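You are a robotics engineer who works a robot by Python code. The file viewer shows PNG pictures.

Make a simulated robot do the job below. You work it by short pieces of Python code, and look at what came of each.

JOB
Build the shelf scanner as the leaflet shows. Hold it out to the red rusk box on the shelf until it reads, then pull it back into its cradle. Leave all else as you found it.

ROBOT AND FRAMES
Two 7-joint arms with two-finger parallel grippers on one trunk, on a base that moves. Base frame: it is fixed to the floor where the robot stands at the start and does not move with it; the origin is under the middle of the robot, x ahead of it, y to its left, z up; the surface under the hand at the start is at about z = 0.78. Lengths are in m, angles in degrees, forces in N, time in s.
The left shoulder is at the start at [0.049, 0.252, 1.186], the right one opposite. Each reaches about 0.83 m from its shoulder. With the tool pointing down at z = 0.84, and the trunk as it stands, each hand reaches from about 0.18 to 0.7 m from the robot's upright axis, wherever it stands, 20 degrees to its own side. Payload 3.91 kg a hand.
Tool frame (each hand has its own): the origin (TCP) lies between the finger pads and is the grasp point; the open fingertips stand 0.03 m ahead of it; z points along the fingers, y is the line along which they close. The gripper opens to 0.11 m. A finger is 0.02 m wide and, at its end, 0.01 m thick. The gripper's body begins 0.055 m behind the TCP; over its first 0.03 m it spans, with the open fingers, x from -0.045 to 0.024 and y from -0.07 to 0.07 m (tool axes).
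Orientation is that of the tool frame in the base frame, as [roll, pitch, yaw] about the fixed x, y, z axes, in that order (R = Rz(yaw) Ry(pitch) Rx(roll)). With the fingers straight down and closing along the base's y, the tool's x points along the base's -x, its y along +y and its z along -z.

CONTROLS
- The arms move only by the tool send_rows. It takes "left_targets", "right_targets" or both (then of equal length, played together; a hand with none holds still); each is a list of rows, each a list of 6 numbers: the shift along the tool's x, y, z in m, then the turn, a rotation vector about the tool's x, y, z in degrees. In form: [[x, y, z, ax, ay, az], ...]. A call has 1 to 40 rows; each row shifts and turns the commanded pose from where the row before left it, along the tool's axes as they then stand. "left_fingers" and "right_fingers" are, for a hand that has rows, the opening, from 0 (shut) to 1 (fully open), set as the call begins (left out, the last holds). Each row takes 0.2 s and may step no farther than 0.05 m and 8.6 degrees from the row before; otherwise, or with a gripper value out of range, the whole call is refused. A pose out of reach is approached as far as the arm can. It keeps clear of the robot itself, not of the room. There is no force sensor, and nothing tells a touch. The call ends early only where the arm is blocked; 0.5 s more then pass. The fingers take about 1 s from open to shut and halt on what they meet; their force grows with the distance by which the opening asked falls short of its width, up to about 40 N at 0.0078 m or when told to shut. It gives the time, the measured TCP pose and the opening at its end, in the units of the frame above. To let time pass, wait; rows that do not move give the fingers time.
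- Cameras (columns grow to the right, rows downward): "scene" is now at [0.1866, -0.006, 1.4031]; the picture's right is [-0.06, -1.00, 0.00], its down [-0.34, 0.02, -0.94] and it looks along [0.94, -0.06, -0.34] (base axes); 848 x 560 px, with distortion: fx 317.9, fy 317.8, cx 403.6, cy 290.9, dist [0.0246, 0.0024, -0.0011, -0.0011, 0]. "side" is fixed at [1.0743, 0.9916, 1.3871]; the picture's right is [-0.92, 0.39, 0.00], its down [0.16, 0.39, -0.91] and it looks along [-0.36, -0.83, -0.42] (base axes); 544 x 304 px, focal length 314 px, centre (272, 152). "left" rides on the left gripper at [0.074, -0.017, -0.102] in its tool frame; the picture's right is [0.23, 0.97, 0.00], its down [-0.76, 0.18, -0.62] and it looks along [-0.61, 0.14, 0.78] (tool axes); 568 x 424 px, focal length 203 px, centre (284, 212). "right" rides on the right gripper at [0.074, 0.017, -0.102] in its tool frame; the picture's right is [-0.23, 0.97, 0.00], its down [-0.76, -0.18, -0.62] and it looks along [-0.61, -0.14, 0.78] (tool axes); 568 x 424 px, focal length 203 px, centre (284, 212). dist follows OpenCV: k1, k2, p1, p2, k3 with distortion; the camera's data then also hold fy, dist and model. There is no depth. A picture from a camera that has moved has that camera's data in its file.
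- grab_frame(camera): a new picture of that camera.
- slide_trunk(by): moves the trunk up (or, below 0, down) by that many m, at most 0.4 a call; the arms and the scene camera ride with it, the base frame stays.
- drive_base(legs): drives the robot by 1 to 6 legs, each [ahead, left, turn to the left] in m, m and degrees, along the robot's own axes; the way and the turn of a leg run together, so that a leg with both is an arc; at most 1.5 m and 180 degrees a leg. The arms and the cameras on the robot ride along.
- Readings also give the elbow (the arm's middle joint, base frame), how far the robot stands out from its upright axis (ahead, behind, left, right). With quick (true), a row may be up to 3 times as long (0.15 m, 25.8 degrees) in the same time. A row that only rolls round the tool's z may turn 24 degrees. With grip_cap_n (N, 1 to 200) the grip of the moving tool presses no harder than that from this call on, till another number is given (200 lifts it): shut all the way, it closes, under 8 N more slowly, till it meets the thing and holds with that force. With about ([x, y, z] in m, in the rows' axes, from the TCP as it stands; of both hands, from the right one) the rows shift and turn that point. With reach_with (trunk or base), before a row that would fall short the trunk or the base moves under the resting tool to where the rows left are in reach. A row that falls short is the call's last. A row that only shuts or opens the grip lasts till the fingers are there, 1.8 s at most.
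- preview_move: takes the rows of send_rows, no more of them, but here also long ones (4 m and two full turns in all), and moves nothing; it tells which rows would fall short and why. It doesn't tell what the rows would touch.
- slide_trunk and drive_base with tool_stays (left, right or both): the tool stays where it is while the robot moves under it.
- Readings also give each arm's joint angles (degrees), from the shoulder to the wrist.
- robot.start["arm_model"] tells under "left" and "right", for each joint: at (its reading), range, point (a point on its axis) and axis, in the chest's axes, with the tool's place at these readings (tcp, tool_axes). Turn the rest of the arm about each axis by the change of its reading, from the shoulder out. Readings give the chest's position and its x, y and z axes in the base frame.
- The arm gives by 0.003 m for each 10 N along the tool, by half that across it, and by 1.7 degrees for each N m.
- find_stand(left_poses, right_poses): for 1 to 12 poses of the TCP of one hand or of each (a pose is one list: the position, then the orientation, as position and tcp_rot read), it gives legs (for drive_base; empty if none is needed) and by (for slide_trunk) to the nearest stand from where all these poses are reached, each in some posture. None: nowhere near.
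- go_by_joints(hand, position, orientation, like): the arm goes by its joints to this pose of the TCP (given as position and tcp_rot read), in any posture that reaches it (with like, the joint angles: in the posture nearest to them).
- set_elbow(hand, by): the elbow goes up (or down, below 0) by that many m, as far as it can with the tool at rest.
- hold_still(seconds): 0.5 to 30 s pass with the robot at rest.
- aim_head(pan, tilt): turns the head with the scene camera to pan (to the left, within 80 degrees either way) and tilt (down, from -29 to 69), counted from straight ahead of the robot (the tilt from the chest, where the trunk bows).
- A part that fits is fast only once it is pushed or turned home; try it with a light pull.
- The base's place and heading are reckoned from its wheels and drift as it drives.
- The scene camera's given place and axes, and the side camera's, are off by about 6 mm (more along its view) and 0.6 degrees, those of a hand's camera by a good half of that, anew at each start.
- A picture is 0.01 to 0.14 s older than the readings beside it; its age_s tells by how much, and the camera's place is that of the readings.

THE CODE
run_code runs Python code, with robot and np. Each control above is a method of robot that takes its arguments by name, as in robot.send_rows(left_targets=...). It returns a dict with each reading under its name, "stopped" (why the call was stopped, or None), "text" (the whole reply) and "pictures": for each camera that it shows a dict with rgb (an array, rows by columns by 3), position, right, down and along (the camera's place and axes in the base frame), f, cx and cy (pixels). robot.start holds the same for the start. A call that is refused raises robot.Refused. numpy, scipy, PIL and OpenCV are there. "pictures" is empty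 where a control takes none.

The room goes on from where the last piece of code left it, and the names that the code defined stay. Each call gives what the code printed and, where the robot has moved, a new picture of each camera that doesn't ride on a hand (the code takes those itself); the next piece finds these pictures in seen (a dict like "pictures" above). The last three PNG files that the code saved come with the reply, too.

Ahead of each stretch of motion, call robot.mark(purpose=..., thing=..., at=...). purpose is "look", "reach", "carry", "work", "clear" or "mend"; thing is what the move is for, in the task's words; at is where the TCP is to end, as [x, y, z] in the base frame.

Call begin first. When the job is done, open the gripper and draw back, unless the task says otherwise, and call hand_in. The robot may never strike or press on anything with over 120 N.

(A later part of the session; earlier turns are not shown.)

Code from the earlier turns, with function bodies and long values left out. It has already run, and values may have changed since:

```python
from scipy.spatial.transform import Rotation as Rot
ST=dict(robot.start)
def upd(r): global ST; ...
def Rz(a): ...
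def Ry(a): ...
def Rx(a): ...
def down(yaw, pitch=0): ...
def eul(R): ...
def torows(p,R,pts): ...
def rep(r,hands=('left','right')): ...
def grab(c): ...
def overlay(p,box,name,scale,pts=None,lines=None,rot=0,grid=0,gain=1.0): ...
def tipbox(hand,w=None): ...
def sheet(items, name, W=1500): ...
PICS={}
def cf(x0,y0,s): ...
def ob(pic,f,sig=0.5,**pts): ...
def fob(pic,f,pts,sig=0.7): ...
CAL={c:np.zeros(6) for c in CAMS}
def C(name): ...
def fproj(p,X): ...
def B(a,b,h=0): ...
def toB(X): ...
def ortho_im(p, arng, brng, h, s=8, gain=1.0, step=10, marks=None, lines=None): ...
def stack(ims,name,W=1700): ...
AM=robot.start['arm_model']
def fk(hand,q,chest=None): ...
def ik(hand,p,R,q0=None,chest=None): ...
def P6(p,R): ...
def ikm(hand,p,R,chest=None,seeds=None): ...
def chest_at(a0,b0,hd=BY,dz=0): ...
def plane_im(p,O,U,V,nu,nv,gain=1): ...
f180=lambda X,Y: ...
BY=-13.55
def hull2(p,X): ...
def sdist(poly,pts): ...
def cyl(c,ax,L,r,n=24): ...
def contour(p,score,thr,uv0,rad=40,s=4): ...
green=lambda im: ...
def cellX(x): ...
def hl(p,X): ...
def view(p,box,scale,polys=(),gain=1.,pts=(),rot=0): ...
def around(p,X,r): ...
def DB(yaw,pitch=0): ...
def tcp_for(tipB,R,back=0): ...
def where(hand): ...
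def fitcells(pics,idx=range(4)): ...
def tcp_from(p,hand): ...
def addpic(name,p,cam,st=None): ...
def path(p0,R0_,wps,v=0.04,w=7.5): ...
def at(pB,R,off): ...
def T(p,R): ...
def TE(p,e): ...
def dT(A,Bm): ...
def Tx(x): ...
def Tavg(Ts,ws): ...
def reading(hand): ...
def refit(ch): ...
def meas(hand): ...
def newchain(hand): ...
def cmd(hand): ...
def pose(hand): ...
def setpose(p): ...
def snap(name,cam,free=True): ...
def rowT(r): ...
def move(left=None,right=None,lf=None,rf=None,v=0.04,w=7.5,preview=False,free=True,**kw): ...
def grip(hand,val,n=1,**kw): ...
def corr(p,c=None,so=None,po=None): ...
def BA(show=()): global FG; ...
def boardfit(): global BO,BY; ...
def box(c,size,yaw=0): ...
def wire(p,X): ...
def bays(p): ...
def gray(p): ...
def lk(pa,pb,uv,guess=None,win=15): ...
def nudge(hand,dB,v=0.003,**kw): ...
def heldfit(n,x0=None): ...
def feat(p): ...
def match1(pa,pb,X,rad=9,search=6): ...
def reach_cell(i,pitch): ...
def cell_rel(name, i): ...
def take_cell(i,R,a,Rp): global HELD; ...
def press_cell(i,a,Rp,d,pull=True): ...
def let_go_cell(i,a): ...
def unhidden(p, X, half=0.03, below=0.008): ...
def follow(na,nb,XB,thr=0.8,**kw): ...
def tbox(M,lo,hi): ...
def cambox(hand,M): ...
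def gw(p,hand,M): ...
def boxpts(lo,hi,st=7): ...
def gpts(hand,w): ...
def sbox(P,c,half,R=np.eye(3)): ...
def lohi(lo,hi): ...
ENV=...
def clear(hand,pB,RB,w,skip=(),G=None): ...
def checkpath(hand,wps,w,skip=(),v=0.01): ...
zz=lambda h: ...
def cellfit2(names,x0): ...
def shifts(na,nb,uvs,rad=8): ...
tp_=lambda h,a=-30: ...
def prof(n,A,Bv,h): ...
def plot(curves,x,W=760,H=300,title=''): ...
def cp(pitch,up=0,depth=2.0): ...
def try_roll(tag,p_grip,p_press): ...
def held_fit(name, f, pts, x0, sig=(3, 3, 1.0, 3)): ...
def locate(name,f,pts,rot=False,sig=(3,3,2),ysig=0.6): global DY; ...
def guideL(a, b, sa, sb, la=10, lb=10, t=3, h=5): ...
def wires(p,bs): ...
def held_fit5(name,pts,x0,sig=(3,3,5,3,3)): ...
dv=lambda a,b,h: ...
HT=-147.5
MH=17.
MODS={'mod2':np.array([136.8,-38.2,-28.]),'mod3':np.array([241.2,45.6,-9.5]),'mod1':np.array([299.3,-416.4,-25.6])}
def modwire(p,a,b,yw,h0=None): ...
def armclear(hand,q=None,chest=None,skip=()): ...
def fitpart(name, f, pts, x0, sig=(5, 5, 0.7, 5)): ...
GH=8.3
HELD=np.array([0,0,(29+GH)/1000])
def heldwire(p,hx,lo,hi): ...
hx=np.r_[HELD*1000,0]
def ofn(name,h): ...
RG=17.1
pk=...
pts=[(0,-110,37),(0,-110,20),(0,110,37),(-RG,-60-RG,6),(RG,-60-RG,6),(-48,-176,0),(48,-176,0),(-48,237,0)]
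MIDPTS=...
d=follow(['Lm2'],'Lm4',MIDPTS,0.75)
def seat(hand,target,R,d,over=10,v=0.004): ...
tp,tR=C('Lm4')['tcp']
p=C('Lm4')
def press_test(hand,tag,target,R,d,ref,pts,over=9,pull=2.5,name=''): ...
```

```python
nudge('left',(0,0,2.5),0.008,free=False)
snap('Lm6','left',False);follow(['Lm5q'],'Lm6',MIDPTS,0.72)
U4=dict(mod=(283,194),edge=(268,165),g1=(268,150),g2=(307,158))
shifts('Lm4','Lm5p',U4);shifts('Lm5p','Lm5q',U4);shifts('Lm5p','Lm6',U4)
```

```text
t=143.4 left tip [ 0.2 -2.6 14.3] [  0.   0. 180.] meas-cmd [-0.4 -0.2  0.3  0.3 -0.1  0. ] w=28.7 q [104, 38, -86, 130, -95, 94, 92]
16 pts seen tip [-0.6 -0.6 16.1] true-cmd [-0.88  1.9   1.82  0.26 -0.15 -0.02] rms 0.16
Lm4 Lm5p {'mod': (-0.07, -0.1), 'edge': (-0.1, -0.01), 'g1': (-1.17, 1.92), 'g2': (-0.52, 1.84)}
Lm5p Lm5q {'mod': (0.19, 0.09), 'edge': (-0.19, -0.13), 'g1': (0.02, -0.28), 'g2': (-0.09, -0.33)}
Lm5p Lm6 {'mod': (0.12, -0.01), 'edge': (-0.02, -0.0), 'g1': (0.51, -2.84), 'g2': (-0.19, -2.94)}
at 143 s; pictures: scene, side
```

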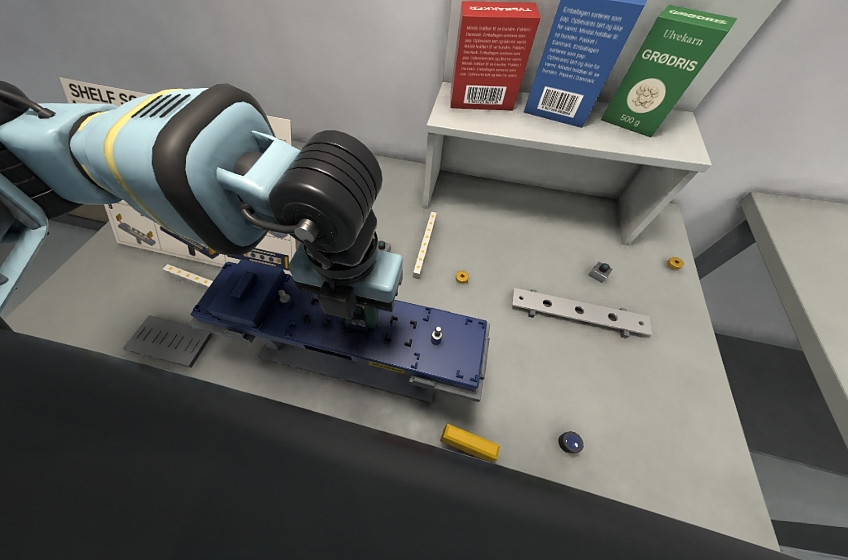

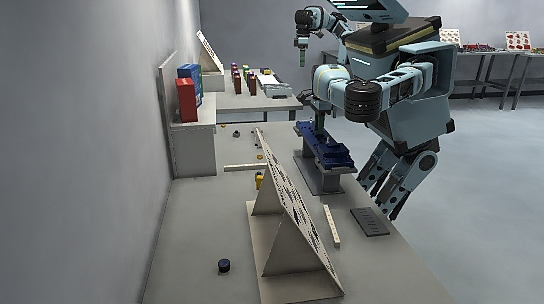

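```python
r=nudge('left',(0.3,0.4,-13.5),0.004,free=False)
snap('Lm7','left',False);d1=follow(['Lm5p'],'Lm7',MIDPTS,0.72);shifts('Lm5p','Lm7',U4)
def release(hand,val,name,up=30,back=None):
    p0,R0_=pose(hand);robot.mark(purpose='clear',thing=name,at=(p0+[0,0,up/1000]).tolist())
    m=dT(cmd(hand),meas(hand))[2] if back is None else back
    nudge(hand,(0,0,m-1.0),0.012,free=False);grip(hand,val)
release('left',0.38,'camera module 1',back=d1[2]-2.2)
ENV['m0']=lohi((-15,-15,0),(15,15,30))
m=MODS['mod3'];Rm=DB(180+m[2])
wl=[(tcp_for((0,-2,48),DB(180)),DB(180),0.02),(tcp_for((150,25,40),DB(174)),DB(174)),(tcp_for((m[0]-5,m[1],-40),Rm),Rm),(tcp_for((m[0],m[1],-108),Rm),Rm,0.03)]
checkpath('left',wl,44);move(left=wl,preview=True)
robot.mark(purpose='reach',thing='camera module 2',at=tcp_for((m[0],m[1],HT+8),Rm).tolist())
r=move(left=wl);print(armclear('left'))
p=snap('Ln0','left')
view(p,(220,90,360,210),7,modwire(p,*m),2.2).save('a.png')
```

```text
t=144.6 left tip [ 0.5 -2.2  0.8] [  0.   0. 180.] meas-cmd [ 0.9 -1.   8.8  0.  -0.3 -0.1] w=28.7 q [103, 38, -86, 130, -96, 93, 92]
10 pts seen tip [ 0.3 -0.6 11.4] true-cmd [-0.42  1.62 10.6   0.01 -0.29 -0.02] rms 0.1
Lm5p Lm7 {'mod': (0.09, 0.07), 'edge': (-0.13, 0.03), 'g1': (-0.07, 0.53), 'g2': (0.01, 0.57)}
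t=145.3 left tip [ 0.5 -2.2  8.2] [  0.   0. 180.] meas-cmd [ 0.9 -0.9  1.6 -0.  -0.2 -0.1] w=28.7 q [103, 38, -86, 130, -96, 93, 92]
t=145.8 left grip w=41.6 meas-cmd [-0.7  0.5  0.3  0.  -0.2 -0.1] None
least room 4.9 m0 tip row 0 of 12 [4, 14, 19, 41, 64, 92, 99, 92, 71, 50, 35, 31]
12 rows: every row is in reach
t=148.6 left tip [ 241.2   45.7 -108. ] [ -0.   -0.  170.5] meas-cmd [ 0.3  2.3 -1.2  0.2 -0.1 -0.1] w=41.6 q [96, 25, -88, 69, -102, 80, 35]
(59, 'leaflet', 8, array([  5., 237., 169.]), array([241.,  47., 111.]))
at 149 s; pictures: scene, side, a.png
```

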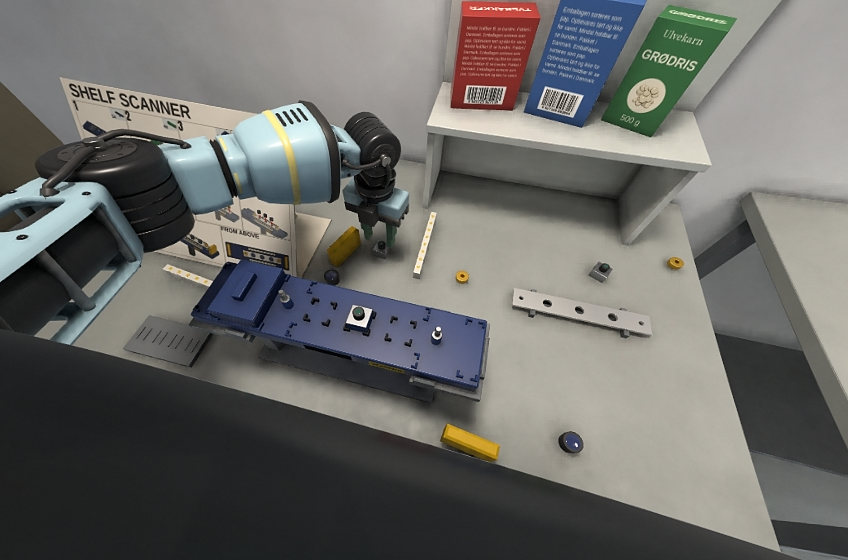

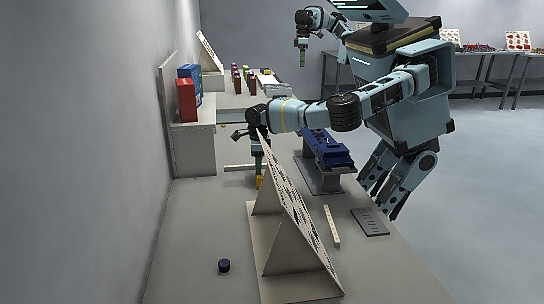

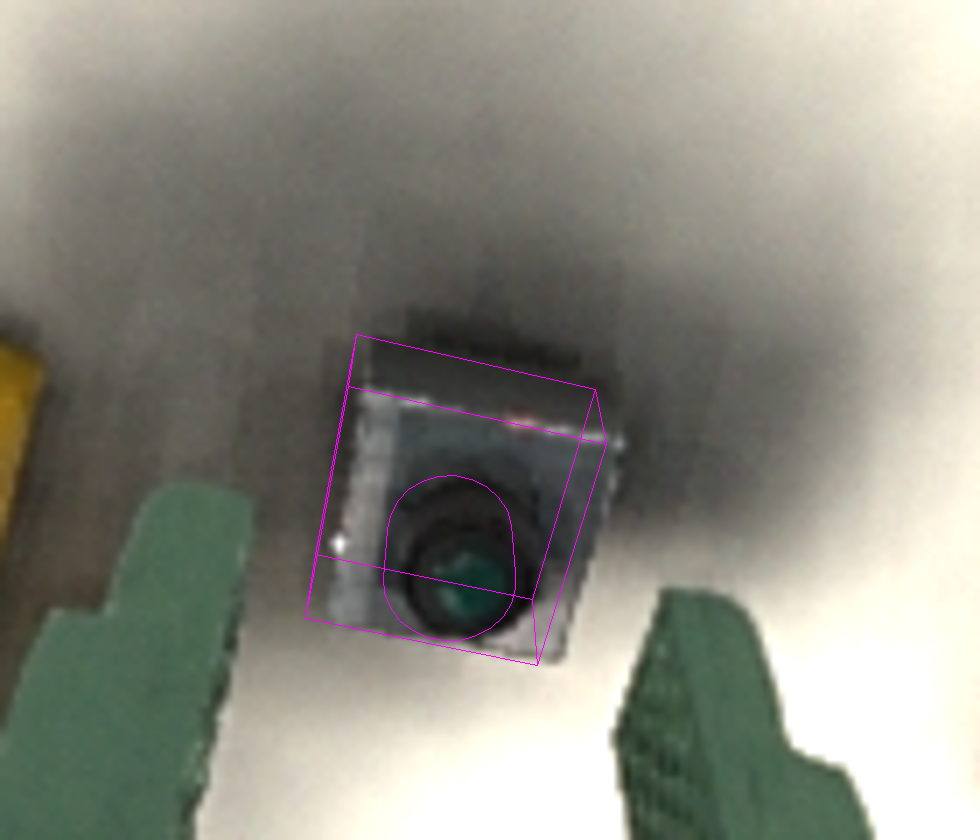

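```python
x,d=fitpart('Ln0',cf(220,90,7),{(15,15,MH):(363,384),(15,-15,MH):(625,438),(-15,-15,MH):(561,665),(0,0,29):(469,582)},(m[0],m[1],HT,m[2]))
Rm=DB(180+x[3])
r=move(left=[(tcp_for(x[:3]-d+[0,0,GH],Rm),Rm,0.012)]);print(armclear('left'))
r=grip('left',0.0);assert 0.027<r['left_grip_width']<0.031
p=snap('Ln1','left',False)
robot.mark(purpose='carry',thing='camera module 2',at=at((0,60,0),DB(180),HELD).tolist())
wl=[(at(x[:3]+[0,0,50],Rm,HELD),Rm,0.025),(at((190,48,0),DB(174),HELD),DB(174)),(at((70,55,35),DB(178),HELD),DB(178)),(at((0,57.7,28),DB(180),HELD),DB(180),0.03),(at((0,57.7,8),DB(180),HELD),DB(180),0.01)]
r=move(left=wl)
p=snap('Ln2','left');d=follow(['Lm2','Lm4','Ld2'],'Ln2',MIDPTS,0.72);p=C('Ln2')
shifts('Lm4','Ln2',dict(mod=(283,194),edge=(268,165)))
stack([view(C(n),(215,105,355,225),6,heldwire(C(n),hx,(-15,-15,-MH),(15,15,0)),2.5,pts=fproj(C(n),[B(*q) for q in MIDPTS[:12]]) if n=='Ln2' else ()) for n in('Ln1','Ln2')],'a.png')
```

```text
part [ 241.8   43.4 -147.    -8.1] rms 0.24 pic-cmd [ 0.1  0.6 -0.3]
t=149.6 left tip [ 241.8   42.9 -138.5] [ -0.   -0.  171.9] meas-cmd [ 0.5  0.5 -0.7  0.1  0.1 -0.1] w=41.6 q [93, 23, -88, 65, -103, 78, 35]
(49, 'rib', 2, array([  5., 225., 153.]), array([242.,  42.,  80.]))
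t=150.1 left grip w=29.0 meas-cmd [-0.   1.1  0.2  0.1  0.1  0. ] None
t=153.3 left tip [-0.  57.7 16.3] [  0.  -0. 180.] meas-cmd [-0.  -0.1  1.3  0.   0.1 -0.2] w=29.0 q [103, 50, -84, 134, -94, 94, 84]
12 pts seen tip [-1.2 59.7 17.6] true-cmd [-1.19  2.03  1.27 -0.09 -0.03  0.09] rms 1.28
Lm4 Ln2 {'mod': (-0.39, 0.18), 'edge': (0.67, 0.7)}
at 153 s; pictures: scene, side, a.png
```

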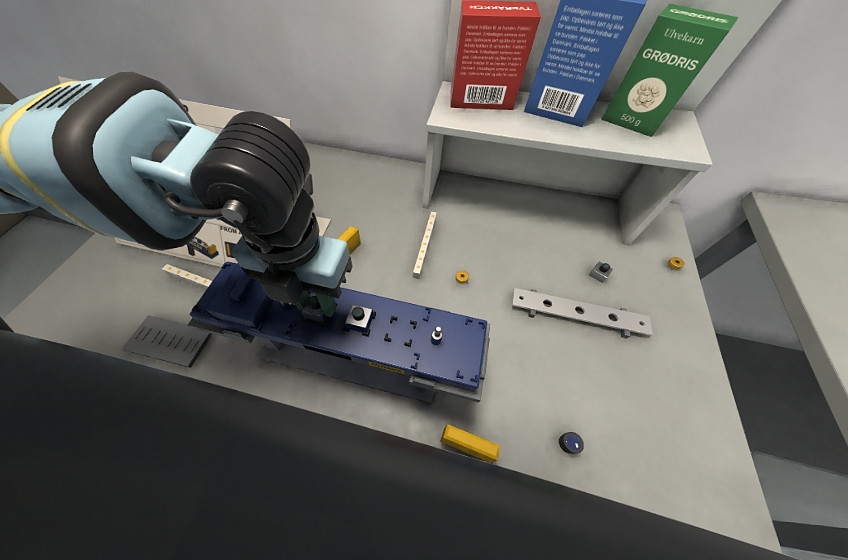

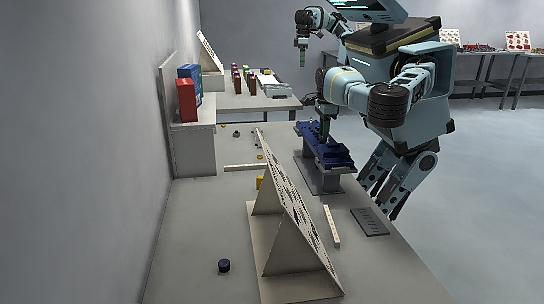

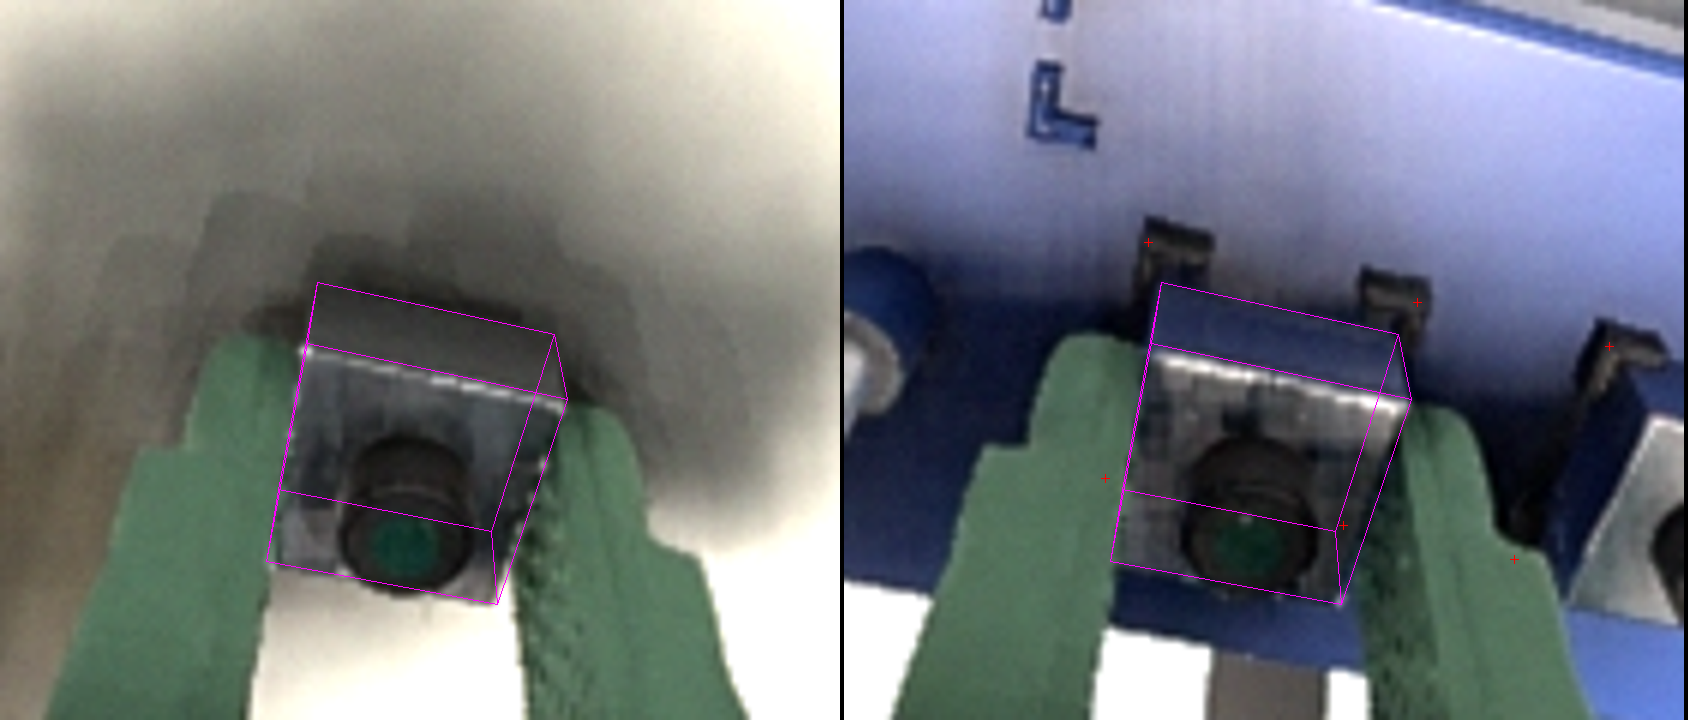

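```python
import inspect
print(d, HELD)
where('left')
```

```text
[-1.1914  2.0292  1.2713] [0.     0.     0.0373]
at 153 s; pictures: none, as the robot has not moved
```

```python
x=press_test('left','Ln3',(0.2,60,0),DB(180),d,['Ln2'],MIDPTS,over=7,pull=0,name='camera module 2')
from PIL import Image
Image.fromarray(C('Ln3p')['rgb']).resize((1136,848),Image.LANCZOS).save('/tmp/a.png')
```

```text
t=154.5 left tip [ 1.4 58.   0. ] [  0.   0. 180.] meas-cmd [-0.9  0.2 10.4  0.   0.  -0.2] w=29.0 q [102, 50, -85, 134, -96, 92, 83]
16 pts seen tip [-0.1 59.7 10.8] true-cmd [-1.47  1.71 10.73  0.   -0.02  0.09] rms 0.28
  pressed at [-0.1 59.7  2.5] force ~31 N
at 155 s; pictures: scene, side, a.png
```

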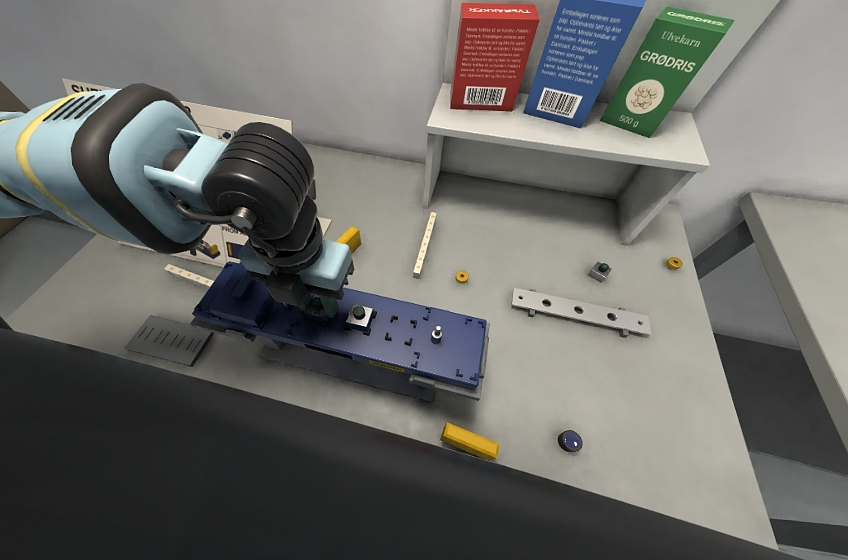

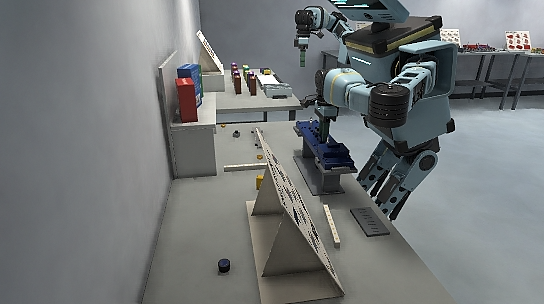

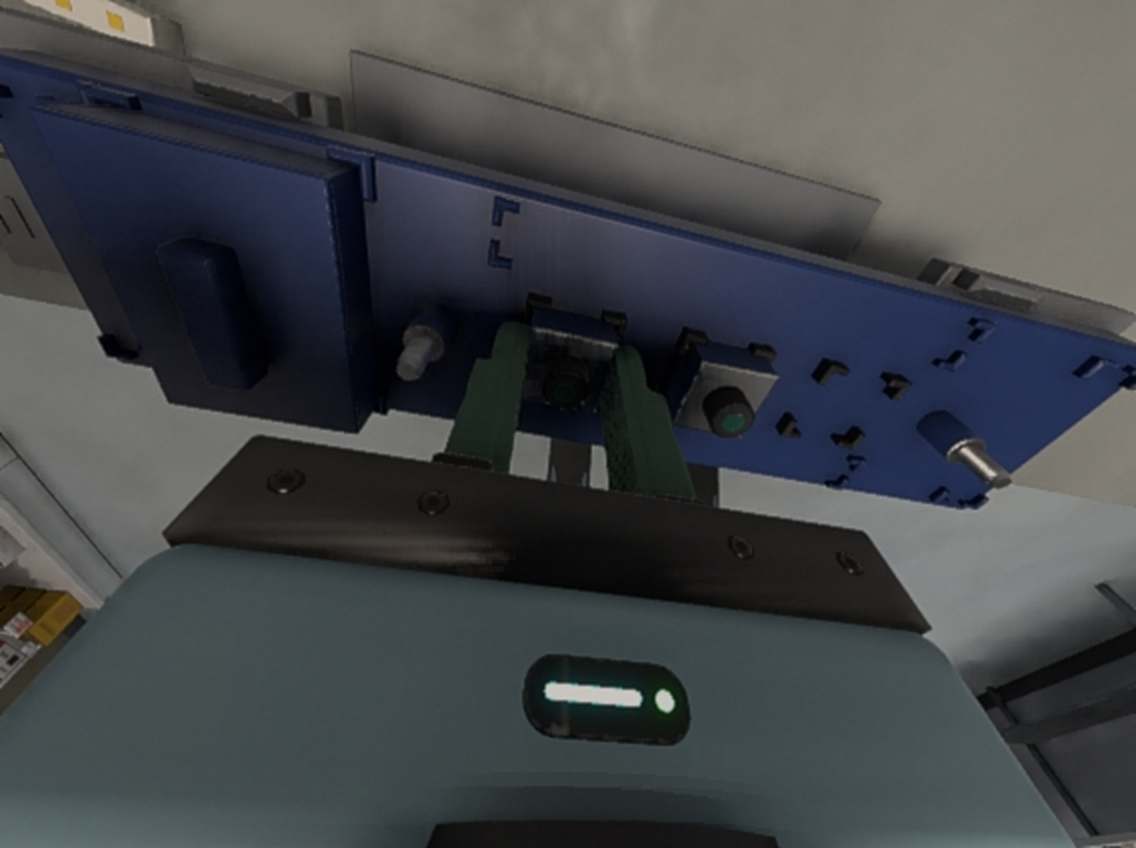

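```python
print(MODS, MH, GH)
p=C('Ln3p')
im=view(p,(240,130,440,240),6,polys=modwire(p,0,60,0)+modwire(p,0,0,0),gain=1.6)
im.save('/tmp/a.png') if hasattr(im,'save') else print(type(im))
```

```text
{'mod2': array([136.8, -38.2, -28. ]), 'mod3': array([241.2,  45.6,  -9.5]), 'mod1': array([ 299.3, -416.4,  -25.6])} 17.0 8.3
at 155 s; pictures: a.png
```

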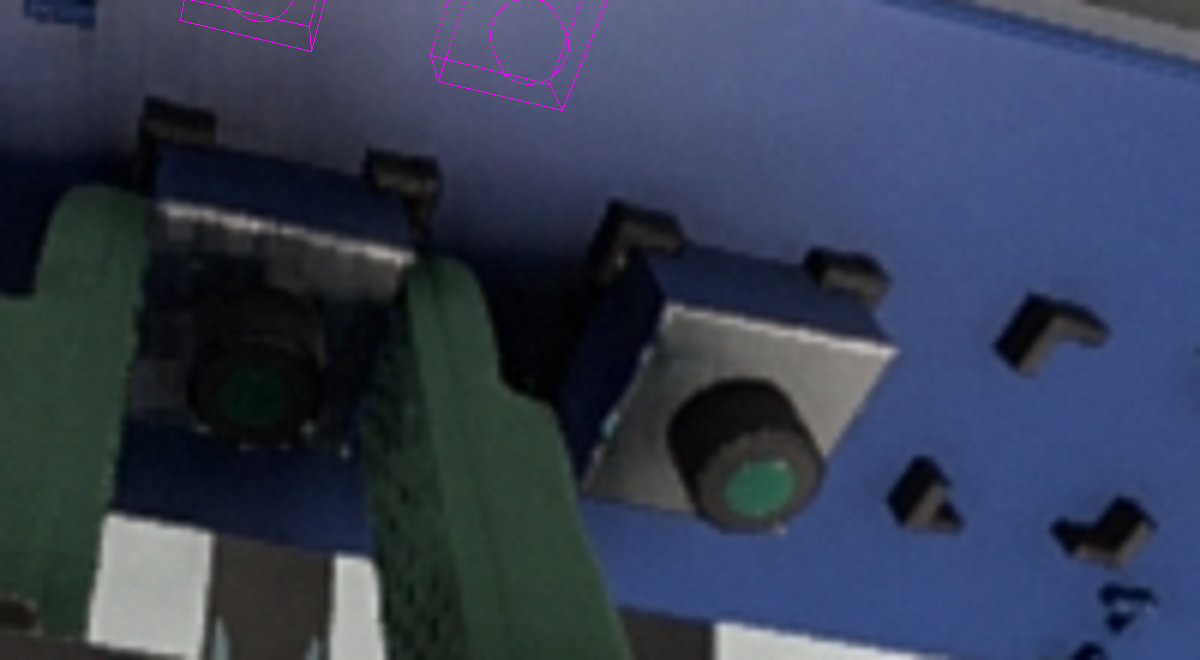

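```python
release('left',0.38,'camera module 2')
print(ENV.keys() if isinstance(ENV,dict) else ENV)
print(CAL)
```

```text
t=155.2 left tip [ 1.4 58.   9.4] [  0.   0. 180.] meas-cmd [ 0.2  0.3  1.   0.1  0.1 -0.2] w=29.0 q [102, 50, -85, 134, -96, 93, 83]
t=155.9 left grip w=41.6 meas-cmd [ 0.8  0.3  0.6  0.   0.1 -0.2] None
dict_keys(['cradleL', 'cradleR', 'board', 'cells', 'pillarL', 'pillarR', 'base', 'postL', 'postR', 'leaflet', 'bar2', 'lens2', 'shelf', 'shelfL', 'shelfR', 'wall', 'lipL', 'guides', 'rib', 'bump2', 'm0'])
{'scene': array([ 0.001 , -0.0065,  0.0064, -0.0033,  0.0067, -0.0014]), 'side': array([ 0.0023,  0.0012, -0.0011, -0.0011, -0.0048,  0.002 ]), 'left': array([ 0.0008,  0.0013, -0.0033, -0.0051, -0.0028,  0.0011]), 'right': array([-0.0021, -0.0012,  0.0072, -0.0005, -0.0063, -0.0033])}
at 156 s; pictures: scene, side
```

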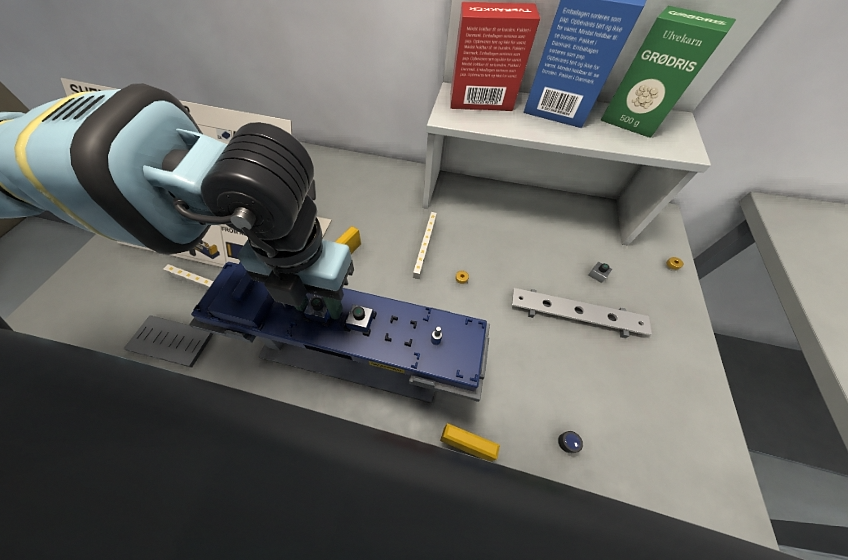

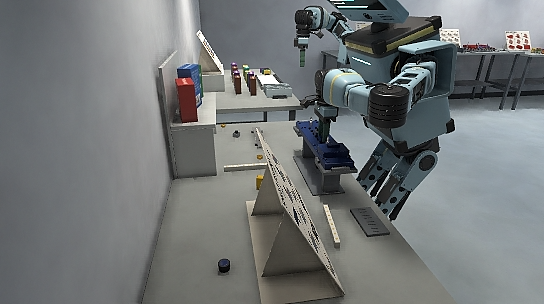

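```python
print({k:v for k,v in ENV.items() if k in('m0','shelf','shelfR','leaflet','bar2')})
print(np.round(toB(pose('right')[0])), ST['right_joint angles'], [ (j) for j in AM['right']['range']])
for yw in(-25.6,-115.6):
    R=DB(yw);q,e=ikm('right',tcp_for((299.3,-416.4,HT+8.3),R),R,seeds=[ST['right_joint angles']]);print(yw,np.round(q),e,armclear('right',q))
R=DB(-115.6)
move(right=[(tcp_for((250,-416.4,HT+130),R),R),(tcp_for((299.3,-416.4,HT+50),R),R),(tcp_for((299.3,-416.4,HT+8.3),R),R)],preview=True)
for yw in(-90,-180,0):
    R=DB(yw);q,e=ikm('right',tcp_for((0,-60,8.3),R),R,seeds=[ST['right_joint angles']]);print(yw,np.round(q),e,armclear('right',q))
```

```text
{'leaflet': (array([187, 400, -15]), array([  2, 213, 149]), array([[ 0.8755,  0.    ,  0.4833],
       [ 0.    ,  1.    ,  0.    ],
       [-0.4833,  0.    ,  0.8755]])), 'bar2': (array([  65.5,  367. , -135. ]), array([ 6, 90, 10]), array([[ 0.991,  0.134,  0.   ],
       [-0.134,  0.991, -0.   ],
       [-0.   ,  0.   ,  1.   ]])), 'shelf': (array([ 477. , -251.5,   58.5]), array([ 88. , 243.5,   8.5]), array([[1., 0., 0.],
       [0., 1., 0.],
       [0., 0., 1.]])), 'shelfR': (array([ 482.5, -475. ,  -47.5]), array([82.5, 10. , 97.5]), array([[1., 0., 0.],
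       [0., 1., 0.],
       [0., 0., 1.]])), 'm0': (array([ 0.,  0., 15.]), array([15., 15., 15.]), array([[1., 0., 0.],
       [0., 1., 0.],
       [0., 0., 1.]]))}
[ -51. -492.  219.] [25.9, 109.1, 19.4, 132.5, -60.0, 93.6, -120.6] [[-66.0, 170.0], [-23.0, 147.0], [-147.0, 147.0], [2.0, 144.0], [-164.0, 164.0], [-115.0, 115.0], [-172.0, 172.0]]
-25.6 [  95.   21.  -89.   37.  -96.   75. -138.] 0.0009221631676595022 (46, 'shelf', 11, array([   8., -472.,  164.]), array([ 299., -416.,   80.]))
-115.6 [-66. 147.  53.  68. -74.  48. -35.] 48.29403588852542 (108, 'shelf', 11, array([  -9., -543.,  250.]), array([ 238., -442.,   95.]))
19 rows: right hand would fall short: row 15, 16, 17, 18, 19 (row 15: joint 1, 2 at its end (1 is at the shoulder); short by 0.004 m and 0.0 degrees; another posture of the arm reaches the last pose; with reach_with the robot looks for a place from which the rows are in reach)
-90 [-66. 147.  80. 128. -97.  56.   6.] 119.50517692426524 (171, 'postR', 11, array([  -6., -539.,  263.]), array([  -2., -233.,  220.]))
-180 [-66. 147.  80. 128. -97.  56.  96.] 119.48659583230926 (171, 'postR', 11, array([  -6., -539.,  263.]), array([  -2., -233.,  220.]))
0 [-66. 147.  80. 128. -97.  56. -84.] 119.50193031181527 (171, 'postR', 11, array([  -6., -539.,  263.]), array([  -2., -233.,  220.]))
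at 156 s; pictures: scene, side
```

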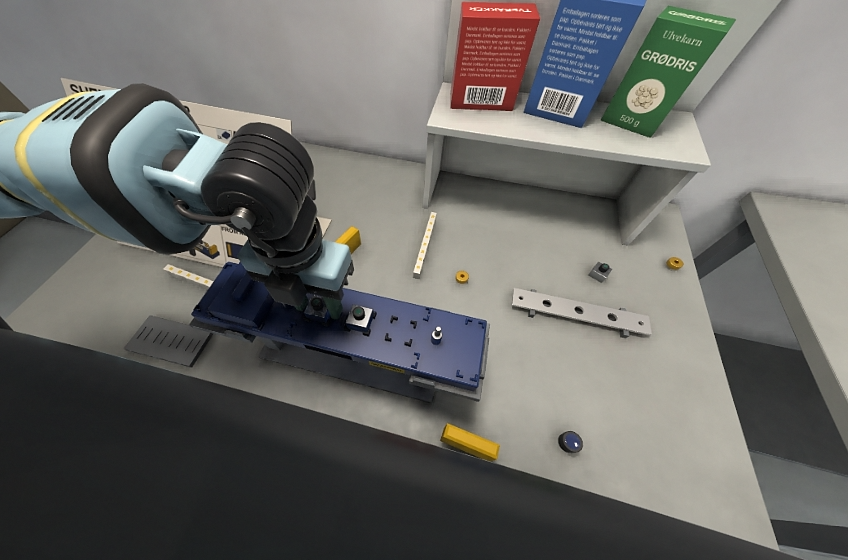

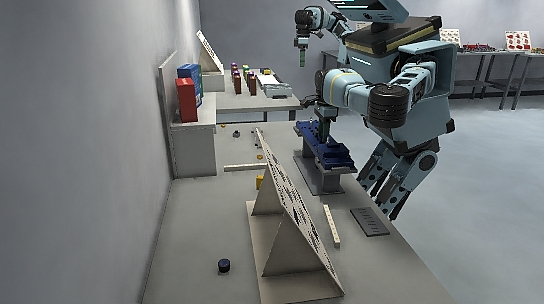

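```python
ENV['m60']=lohi((-15,45,0),(15,75,30))
ENV['plate']=lohi((170,-495,HT),(210,-245,-130))
q0=np.array(ST['right_joint angles'])
R=DB(-115.6);ph=tcp_for((265,-405,HT+110),R)
q1,e=ik('right',ph,R,[90,40,-80,60,-96,80,-45]);print(np.round(q1),e)
for s in np.linspace(0,1,11):
    q=q0+(q1-q0)*s;p,Rr,el=fk('right',q);print(np.round(toB(p)),np.round((Rz(-BY)@Rr)[:,2],2),armclear('right',q)[:3],np.round(toB(el)),clear('right',toB(p),Rz(-BY)@Rr,110,(),gpts('right',110)))
for yw in(-90,-180,0):
    R=DB(yw);q,e=ik('right',tcp_for((0,-60,8.3),R),R,[100,50,-80,120,-96,90,-45]);print(yw,np.round(q),e,armclear('right',q))
print(Rot.from_matrix(DB(-115.6)).as_euler('xyz',degrees=True))
```

```text
[101.  33. -85.  66. -98.  86. -33.] 0.0002619714945680429
[ -51. -491.  220.] [ 0. -0. -1.] (342, 'cradleR', 12) [-283. -691.  376.] (np.float64(99.0), 'table', np.str_('tip'))
[ -22. -521.  207.] [ 0.05  0.14 -0.99] (342, 'cradleR', 12) [-288. -705.  332.] (np.float64(99.0), 'table', np.str_('tip'))
[   8. -544.  183.] [ 0.09  0.25 -0.96] (342, 'cradleR', 12) [-282. -712.  287.] (np.float64(99.0), 'table', np.str_('tip'))
[  38. -556.  150.] [ 0.1   0.34 -0.93] (342, 'cradleR', 12) [-264. -712.  245.] (np.float64(99.0), 'table', np.str_('tip'))
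[  71. -554.  112.] [ 0.09  0.41 -0.91] (311, 'table', 2) [-237. -705.  209.] (np.float64(99.0), 'table', np.str_('tip'))
[ 105. -538.   73.] [ 0.06  0.44 -0.89] (275, 'table', 1) [-202. -691.  182.] (np.float64(99.0), 'table', np.str_('tip'))
[ 139. -511.   39.] [ 0.02  0.44 -0.9 ] (248, 'table', 21) [-162. -670.  165.] (np.float64(99.0), 'table', np.str_('tip'))
[ 171. -479.   11.] [-0.02  0.4  -0.92] (207, 'shelf', 11) [-120. -644.  159.] (np.float64(99.0), 'table', np.str_('tip'))
[ 202. -447.   -8.] [-0.05  0.31 -0.95] (163, 'shelf', 11) [ -79. -613.  165.] (np.float64(93.44022756964237), 'plate', np.str_('tip'))
[ 232. -421.  -16.] [-0.04  0.17 -0.98] (136, 'shelf', 11) [ -42. -578.  181.] (np.float64(86.48813610426127), 'shelf', np.str_('finger'))
[ 265. -405.   -9.] [ 0. -0. -1.] (124, 'shelf', 11) [ -11. -540.  206.] (np.float64(56.23040200319576), 'shelf', np.str_('finger'))
-90 [113.   2. -97. 104. -90.  83.  12.] 0.00024359564346206538 (144, 'postR', 8, array([  34., -365.,  263.]), array([ -0., -60., 227.]))
-180 [113.   2. -97. 104. -90.  83. 102.] 0.00030107866493945634 (144, 'postR', 8, array([  34., -365.,  263.]), array([ -0., -60., 227.]))
0 [113.   2. -97. 104. -90.  83. -78.] 0.00020777570795526662 (144, 'postR', 8, array([  34., -365.,  263.]), array([ -0., -60., 227.]))
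[180.       0.      50.9776]
at 156 s; pictures: none, as the robot has not moved
```

```python
R=DB(180);R2=DB(82.35)
wL=[(tcp_for((1.4,58,52),R),R,0.02),(tcp_for((10,130,75),DB(165)),DB(165)),(tcp_for((35,300,50),DB(110)),DB(110)),(tcp_for((55,355,-10),DB(90)),DB(90)),(tcp_for((65.5,367,HT+75),R2),R2)]
checkpath('left',wL,44,skip=('m60',))
move(left=wL,w=8.4,preview=True)
q,e=ik('left',*wL[-1][:2],[80,50,-70,90,-100,80,-20]);print(np.round(q),e,armclear('left',q))
q,e=ik('left',tcp_for((65.5,367,HT+6),R2),R2,[80,50,-70,90,-100,80,-20]);print(np.round(q),e,armclear('left',q))
```

```text
least room 11.0 m0 tip row 0 of 18 [10, 12, 14, 25, 34, 33, 32, 29, 28, 36, 44, 50, 59, 62, 72, 86, 67, 47]
17 rows: every row is in reach
[  53.   78.  -42.  102. -102.   82.  -77.] 0.00021099078802125725 (137, 'leaflet', 11, array([-229.,  445.,  193.]), array([ 65., 367., 147.]))
[  53.   74.  -50.   96. -106.   74.  -78.] 0.00019168329609730472 (103, 'lipL', 11, array([-220.,  438.,  170.]), array([ 65., 367.,  78.]))
at 156 s; pictures: scene, side
```

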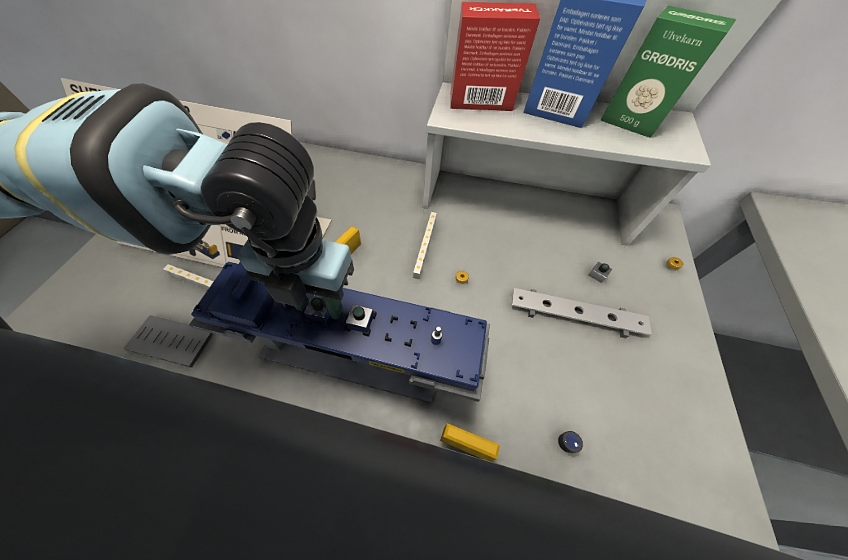

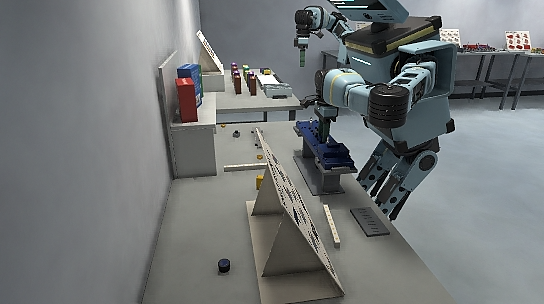

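```python
robot.mark(purpose='reach',thing='light bar',at=wL[-1][0].tolist())
move(left=wL,w=8.4,v=0.045)
snap('Lb0','left')
R=DB(-115.6)
robot.mark(purpose='reach',thing='camera module 3',at=ph.tolist())
r=upd(robot.go_by_joints(hand='right',position=ph.tolist(),orientation=Rot.from_matrix(R).as_euler('xyz',degrees=True).tolist(),like=q1.tolist()))
print(r['text'][:900])
newchain('right');snap('Rm0','right')
print(where('right'),dT(cmd('right'),T(ph,R)))
Image.fromarray(C('Rm0')['rgb']).resize((1136,848),Image.LANCZOS).save('/tmp/a.png')
Image.fromarray(C('Lb0')['rgb']).resize((1136,848),Image.LANCZOS).save('/tmp/b.png')
```

```text
t=159.8 left tip [ 65.5 367.  -72.5] [-0.  -0.  82.3] meas-cmd [-0.8 -1.2  0.1  0.2 -0.  -0.1] w=41.6 q [91, 81, -86, 102, -97, 75, -76]
clock: 163.8
left_position: [0.6145, 0.3588, 0.8858]
left_tcp_rot: [179.9, 0.1, -111.1]
left_grip_width: 0.0416
left_joint angles: [91.1, 81.6, -85.4, 102.4, -96.6, 75.2, -75.8]
left_elbow: [0.3558, 0.5067, 1.1579]
right_position: [0.6319, -0.4376, 0.9212]
right_tcp_rot: [-179.9, 0.0, 51.0]
right_grip_width: 0.1101
right_joint angles: [101.2, 33.2, -83.7, 65.3, -98.1, 86.9, -32.9]
right_elbow: [0.3283, -0.5055, 1.1312]
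trunk travel left (down, up): [-0.443, 0.072]
robot x, y, heading: [0.0936, -0.0227, -13.8]
stands out: [0.688, 0.28, 0.639, 0.479]
chest position: [0.1282, -0.0338, 1.1903]
chest axes: [[0.9018, -0.2218, -0.371], [0.2388, 0.9711, 0.0], [0.3603, -0.0886, 0.9286]]
head pan, tilt: [15.0, 58.0]
(array([ 265.5, -404.7,  -37.5]), array([  -0.1,   -0. , -115.7])) [-0.5649 -0.2644 -0.0004 -0.0302 -0.077   0.0577]
at 164 s; pictures: scene, side, a.png, b.png
```

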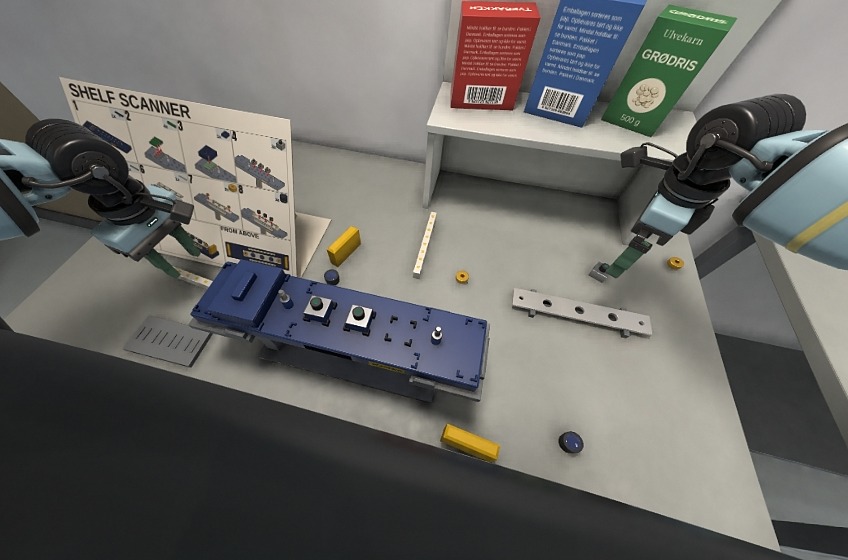

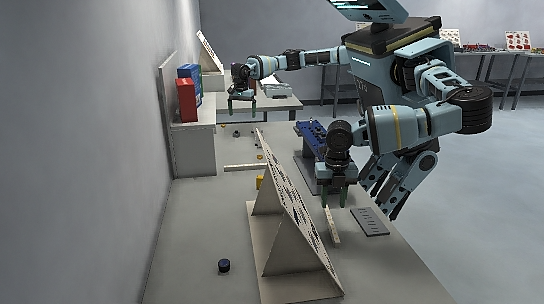

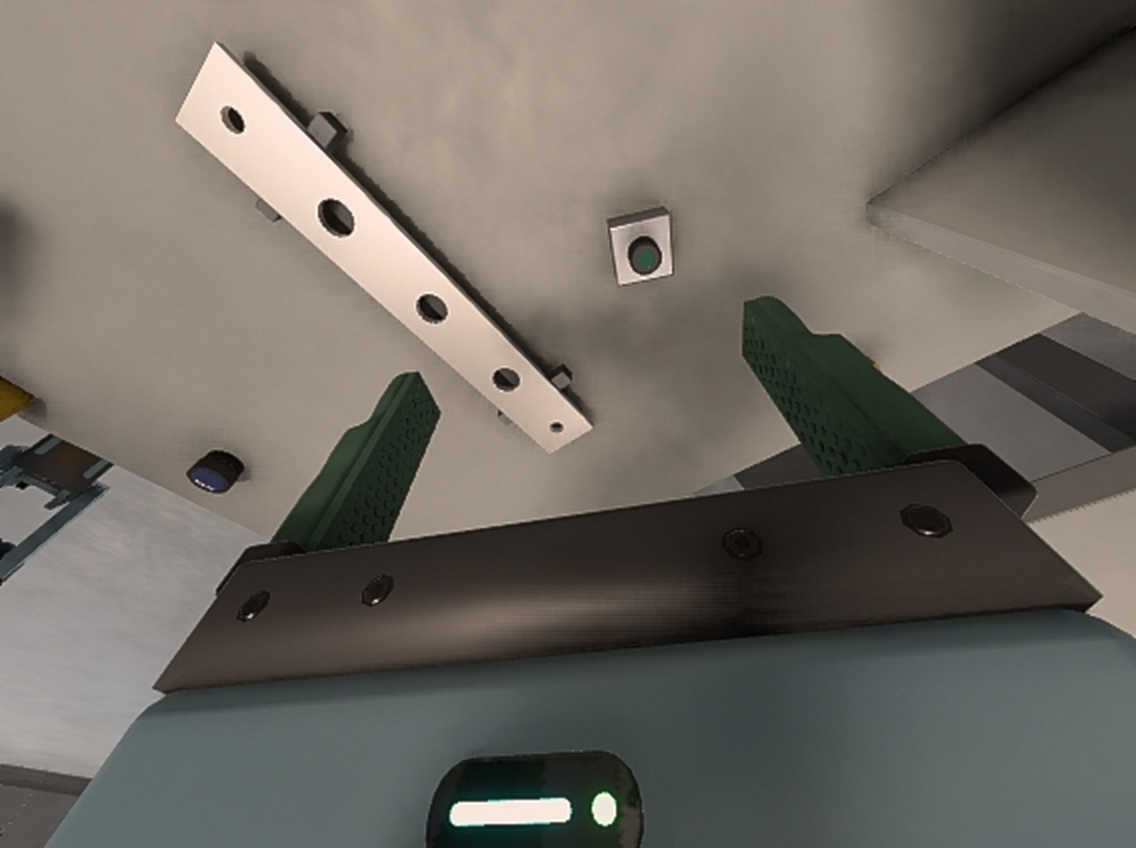

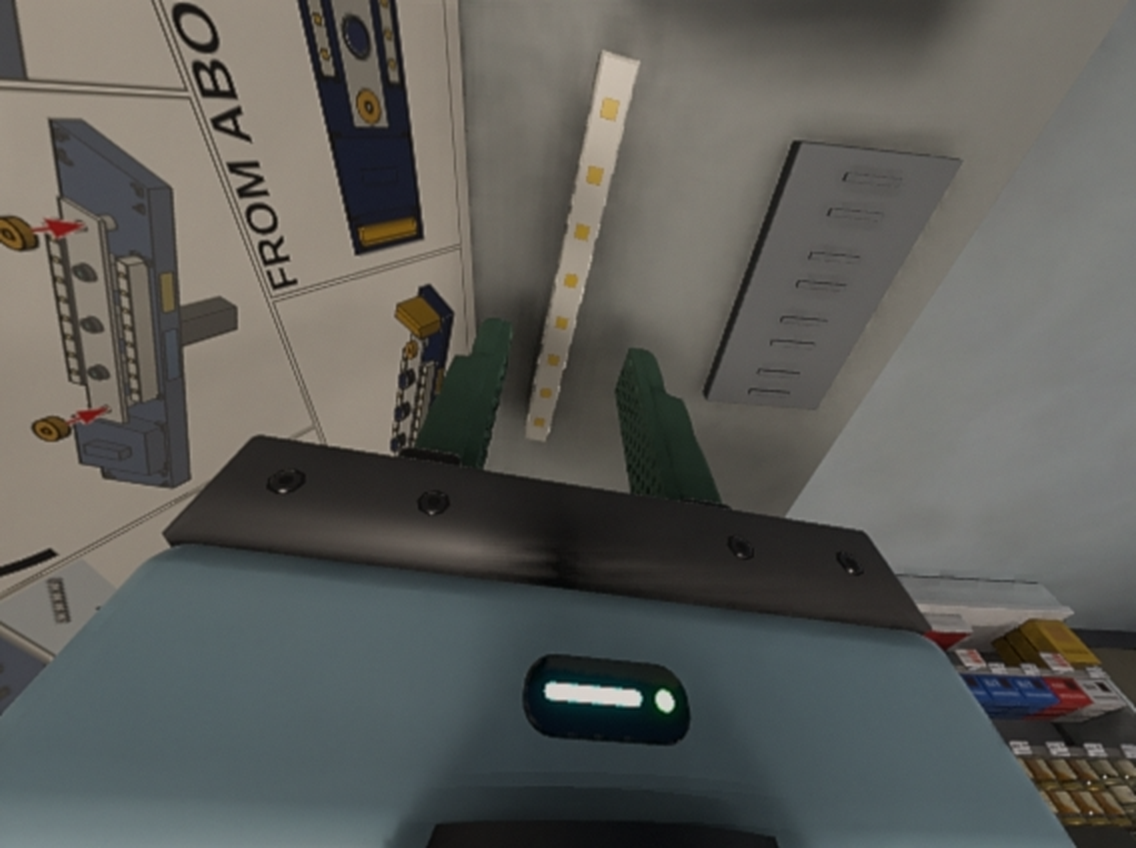

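```python
p=C('Rm0')
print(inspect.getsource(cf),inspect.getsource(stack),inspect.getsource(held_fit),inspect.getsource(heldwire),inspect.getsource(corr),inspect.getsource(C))
a=view(p,(290,90,350,155),12,polys=modwire(p,299.3,-416.4,-25.6),gain=1.3);b=view(p,(290,90,350,155),12,gain=1.3)
im=Image.new('RGB',(1440,780));im.paste(a,(0,0));im.paste(b,(720,0));im.save('/tmp/a.png')
```

```text
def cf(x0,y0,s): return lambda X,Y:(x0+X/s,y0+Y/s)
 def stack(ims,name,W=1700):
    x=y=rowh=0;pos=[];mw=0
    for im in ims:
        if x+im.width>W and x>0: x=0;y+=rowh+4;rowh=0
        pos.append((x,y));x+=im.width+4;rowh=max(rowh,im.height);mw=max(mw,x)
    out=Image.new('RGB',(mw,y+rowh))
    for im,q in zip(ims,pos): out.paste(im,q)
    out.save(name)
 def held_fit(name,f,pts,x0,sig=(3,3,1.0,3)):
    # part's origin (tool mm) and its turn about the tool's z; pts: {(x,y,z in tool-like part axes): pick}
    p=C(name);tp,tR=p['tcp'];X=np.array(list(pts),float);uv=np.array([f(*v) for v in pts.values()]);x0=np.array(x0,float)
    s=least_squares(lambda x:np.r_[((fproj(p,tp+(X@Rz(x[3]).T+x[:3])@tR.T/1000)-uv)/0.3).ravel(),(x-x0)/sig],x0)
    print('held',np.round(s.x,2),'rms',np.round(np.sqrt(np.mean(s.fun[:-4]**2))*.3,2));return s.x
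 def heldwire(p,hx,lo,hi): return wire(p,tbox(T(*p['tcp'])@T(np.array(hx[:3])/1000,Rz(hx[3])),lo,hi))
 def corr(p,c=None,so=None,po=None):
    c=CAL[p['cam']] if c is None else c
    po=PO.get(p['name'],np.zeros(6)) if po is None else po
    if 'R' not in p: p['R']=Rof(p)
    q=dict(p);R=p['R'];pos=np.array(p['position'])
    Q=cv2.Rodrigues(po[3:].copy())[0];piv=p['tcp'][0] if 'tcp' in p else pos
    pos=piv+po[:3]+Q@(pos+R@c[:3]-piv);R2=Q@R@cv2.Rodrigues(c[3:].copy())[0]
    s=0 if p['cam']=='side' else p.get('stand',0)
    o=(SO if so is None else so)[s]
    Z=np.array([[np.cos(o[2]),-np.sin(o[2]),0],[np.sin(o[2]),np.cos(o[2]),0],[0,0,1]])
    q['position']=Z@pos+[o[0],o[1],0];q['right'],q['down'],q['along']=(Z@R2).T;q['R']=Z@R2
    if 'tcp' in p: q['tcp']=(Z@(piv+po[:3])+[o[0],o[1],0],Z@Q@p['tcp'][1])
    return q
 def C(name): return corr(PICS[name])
at 164 s; pictures: a.png
```

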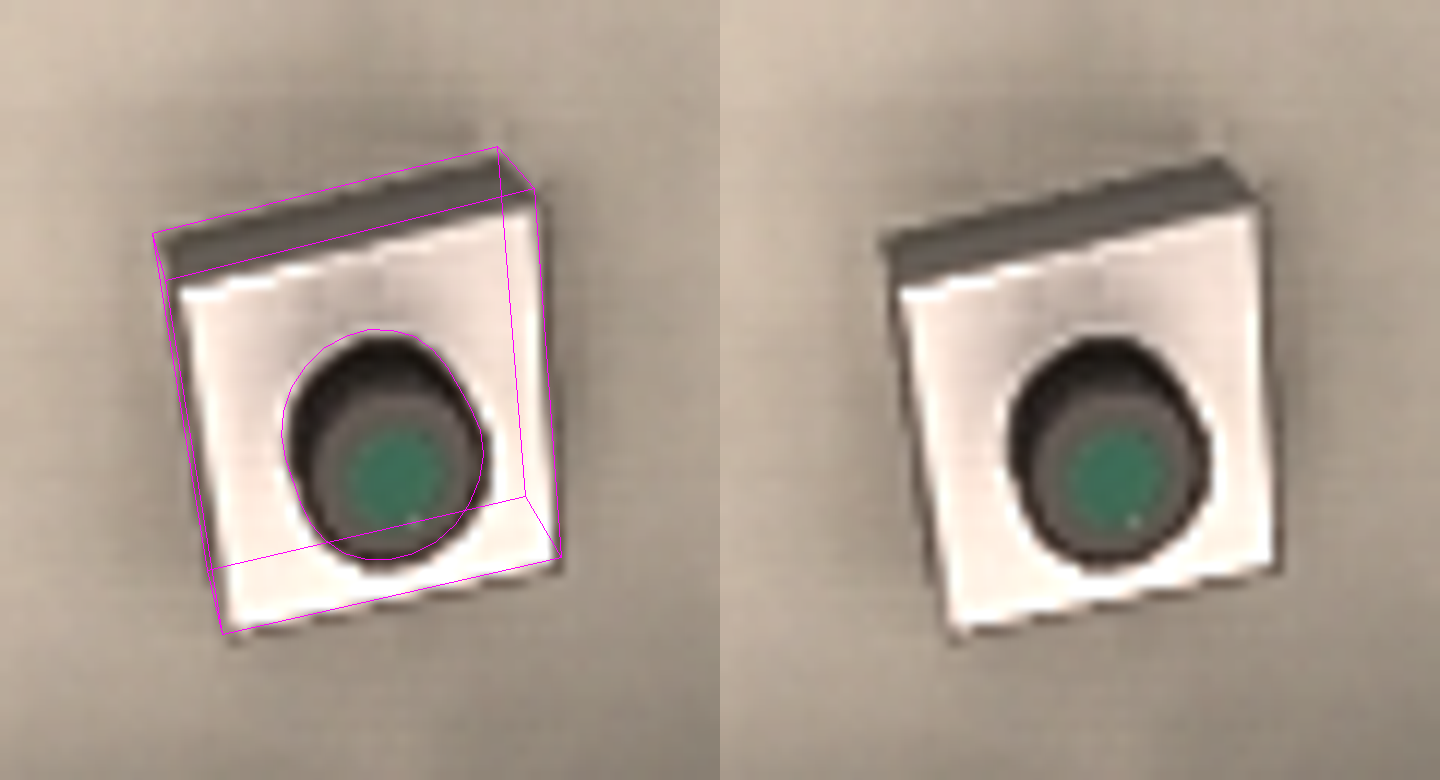

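```python
f=cf(290,90,12)
x,d=fitpart('Rm0',f,{(15,15,17):(540,203),(-15,15,17):(175,288),(-15,-15,17):(228,637),(15,-15,17):(558,565),(15,15,0):(502,157),(-15,15,0):(158,240)},(299.3,-416.4,HT,-25.6))
R=DB(x[3]-90)
tg=np.array([x[0],x[1],HT+36])
robot.mark(purpose='reach',thing='camera module 3',at=tcp_for((x[0],x[1],HT+GH),R).tolist())
move(right=[(tcp_for((x[0]-6,x[1]+2,HT+65),R),R,0.025),(tcp_for(tg,R),R,0.015)],rf=0.38)
snap('Rm1','right');p=C('Rm1')
a=view(p,(200,110,380,300),4.5,polys=modwire(p,*x[[0,1,3]]),gain=1.3)
l=C('Lb0');b=view(dict(rgb=l['rgb'][:,::-1]),(200,110,380,300),4.5,gain=1.3)
stack([a,b],'/tmp/a.png')
```

```text
part [ 299.2 -417.3 -147.9  -26.3] rms 0.2 pic-cmd [0. 0. 0.]
t=165.2 right tip [ 299.1 -417.8 -111.1] [   0.1   -0.1 -116.3] meas-cmd [-0.4 -0.6  0.8 -0.3 -0.1  0. ] w=42.0 q [96, 24, -84, 43, -100, 79, -44]
at 165 s; pictures: scene, side, a.png
```

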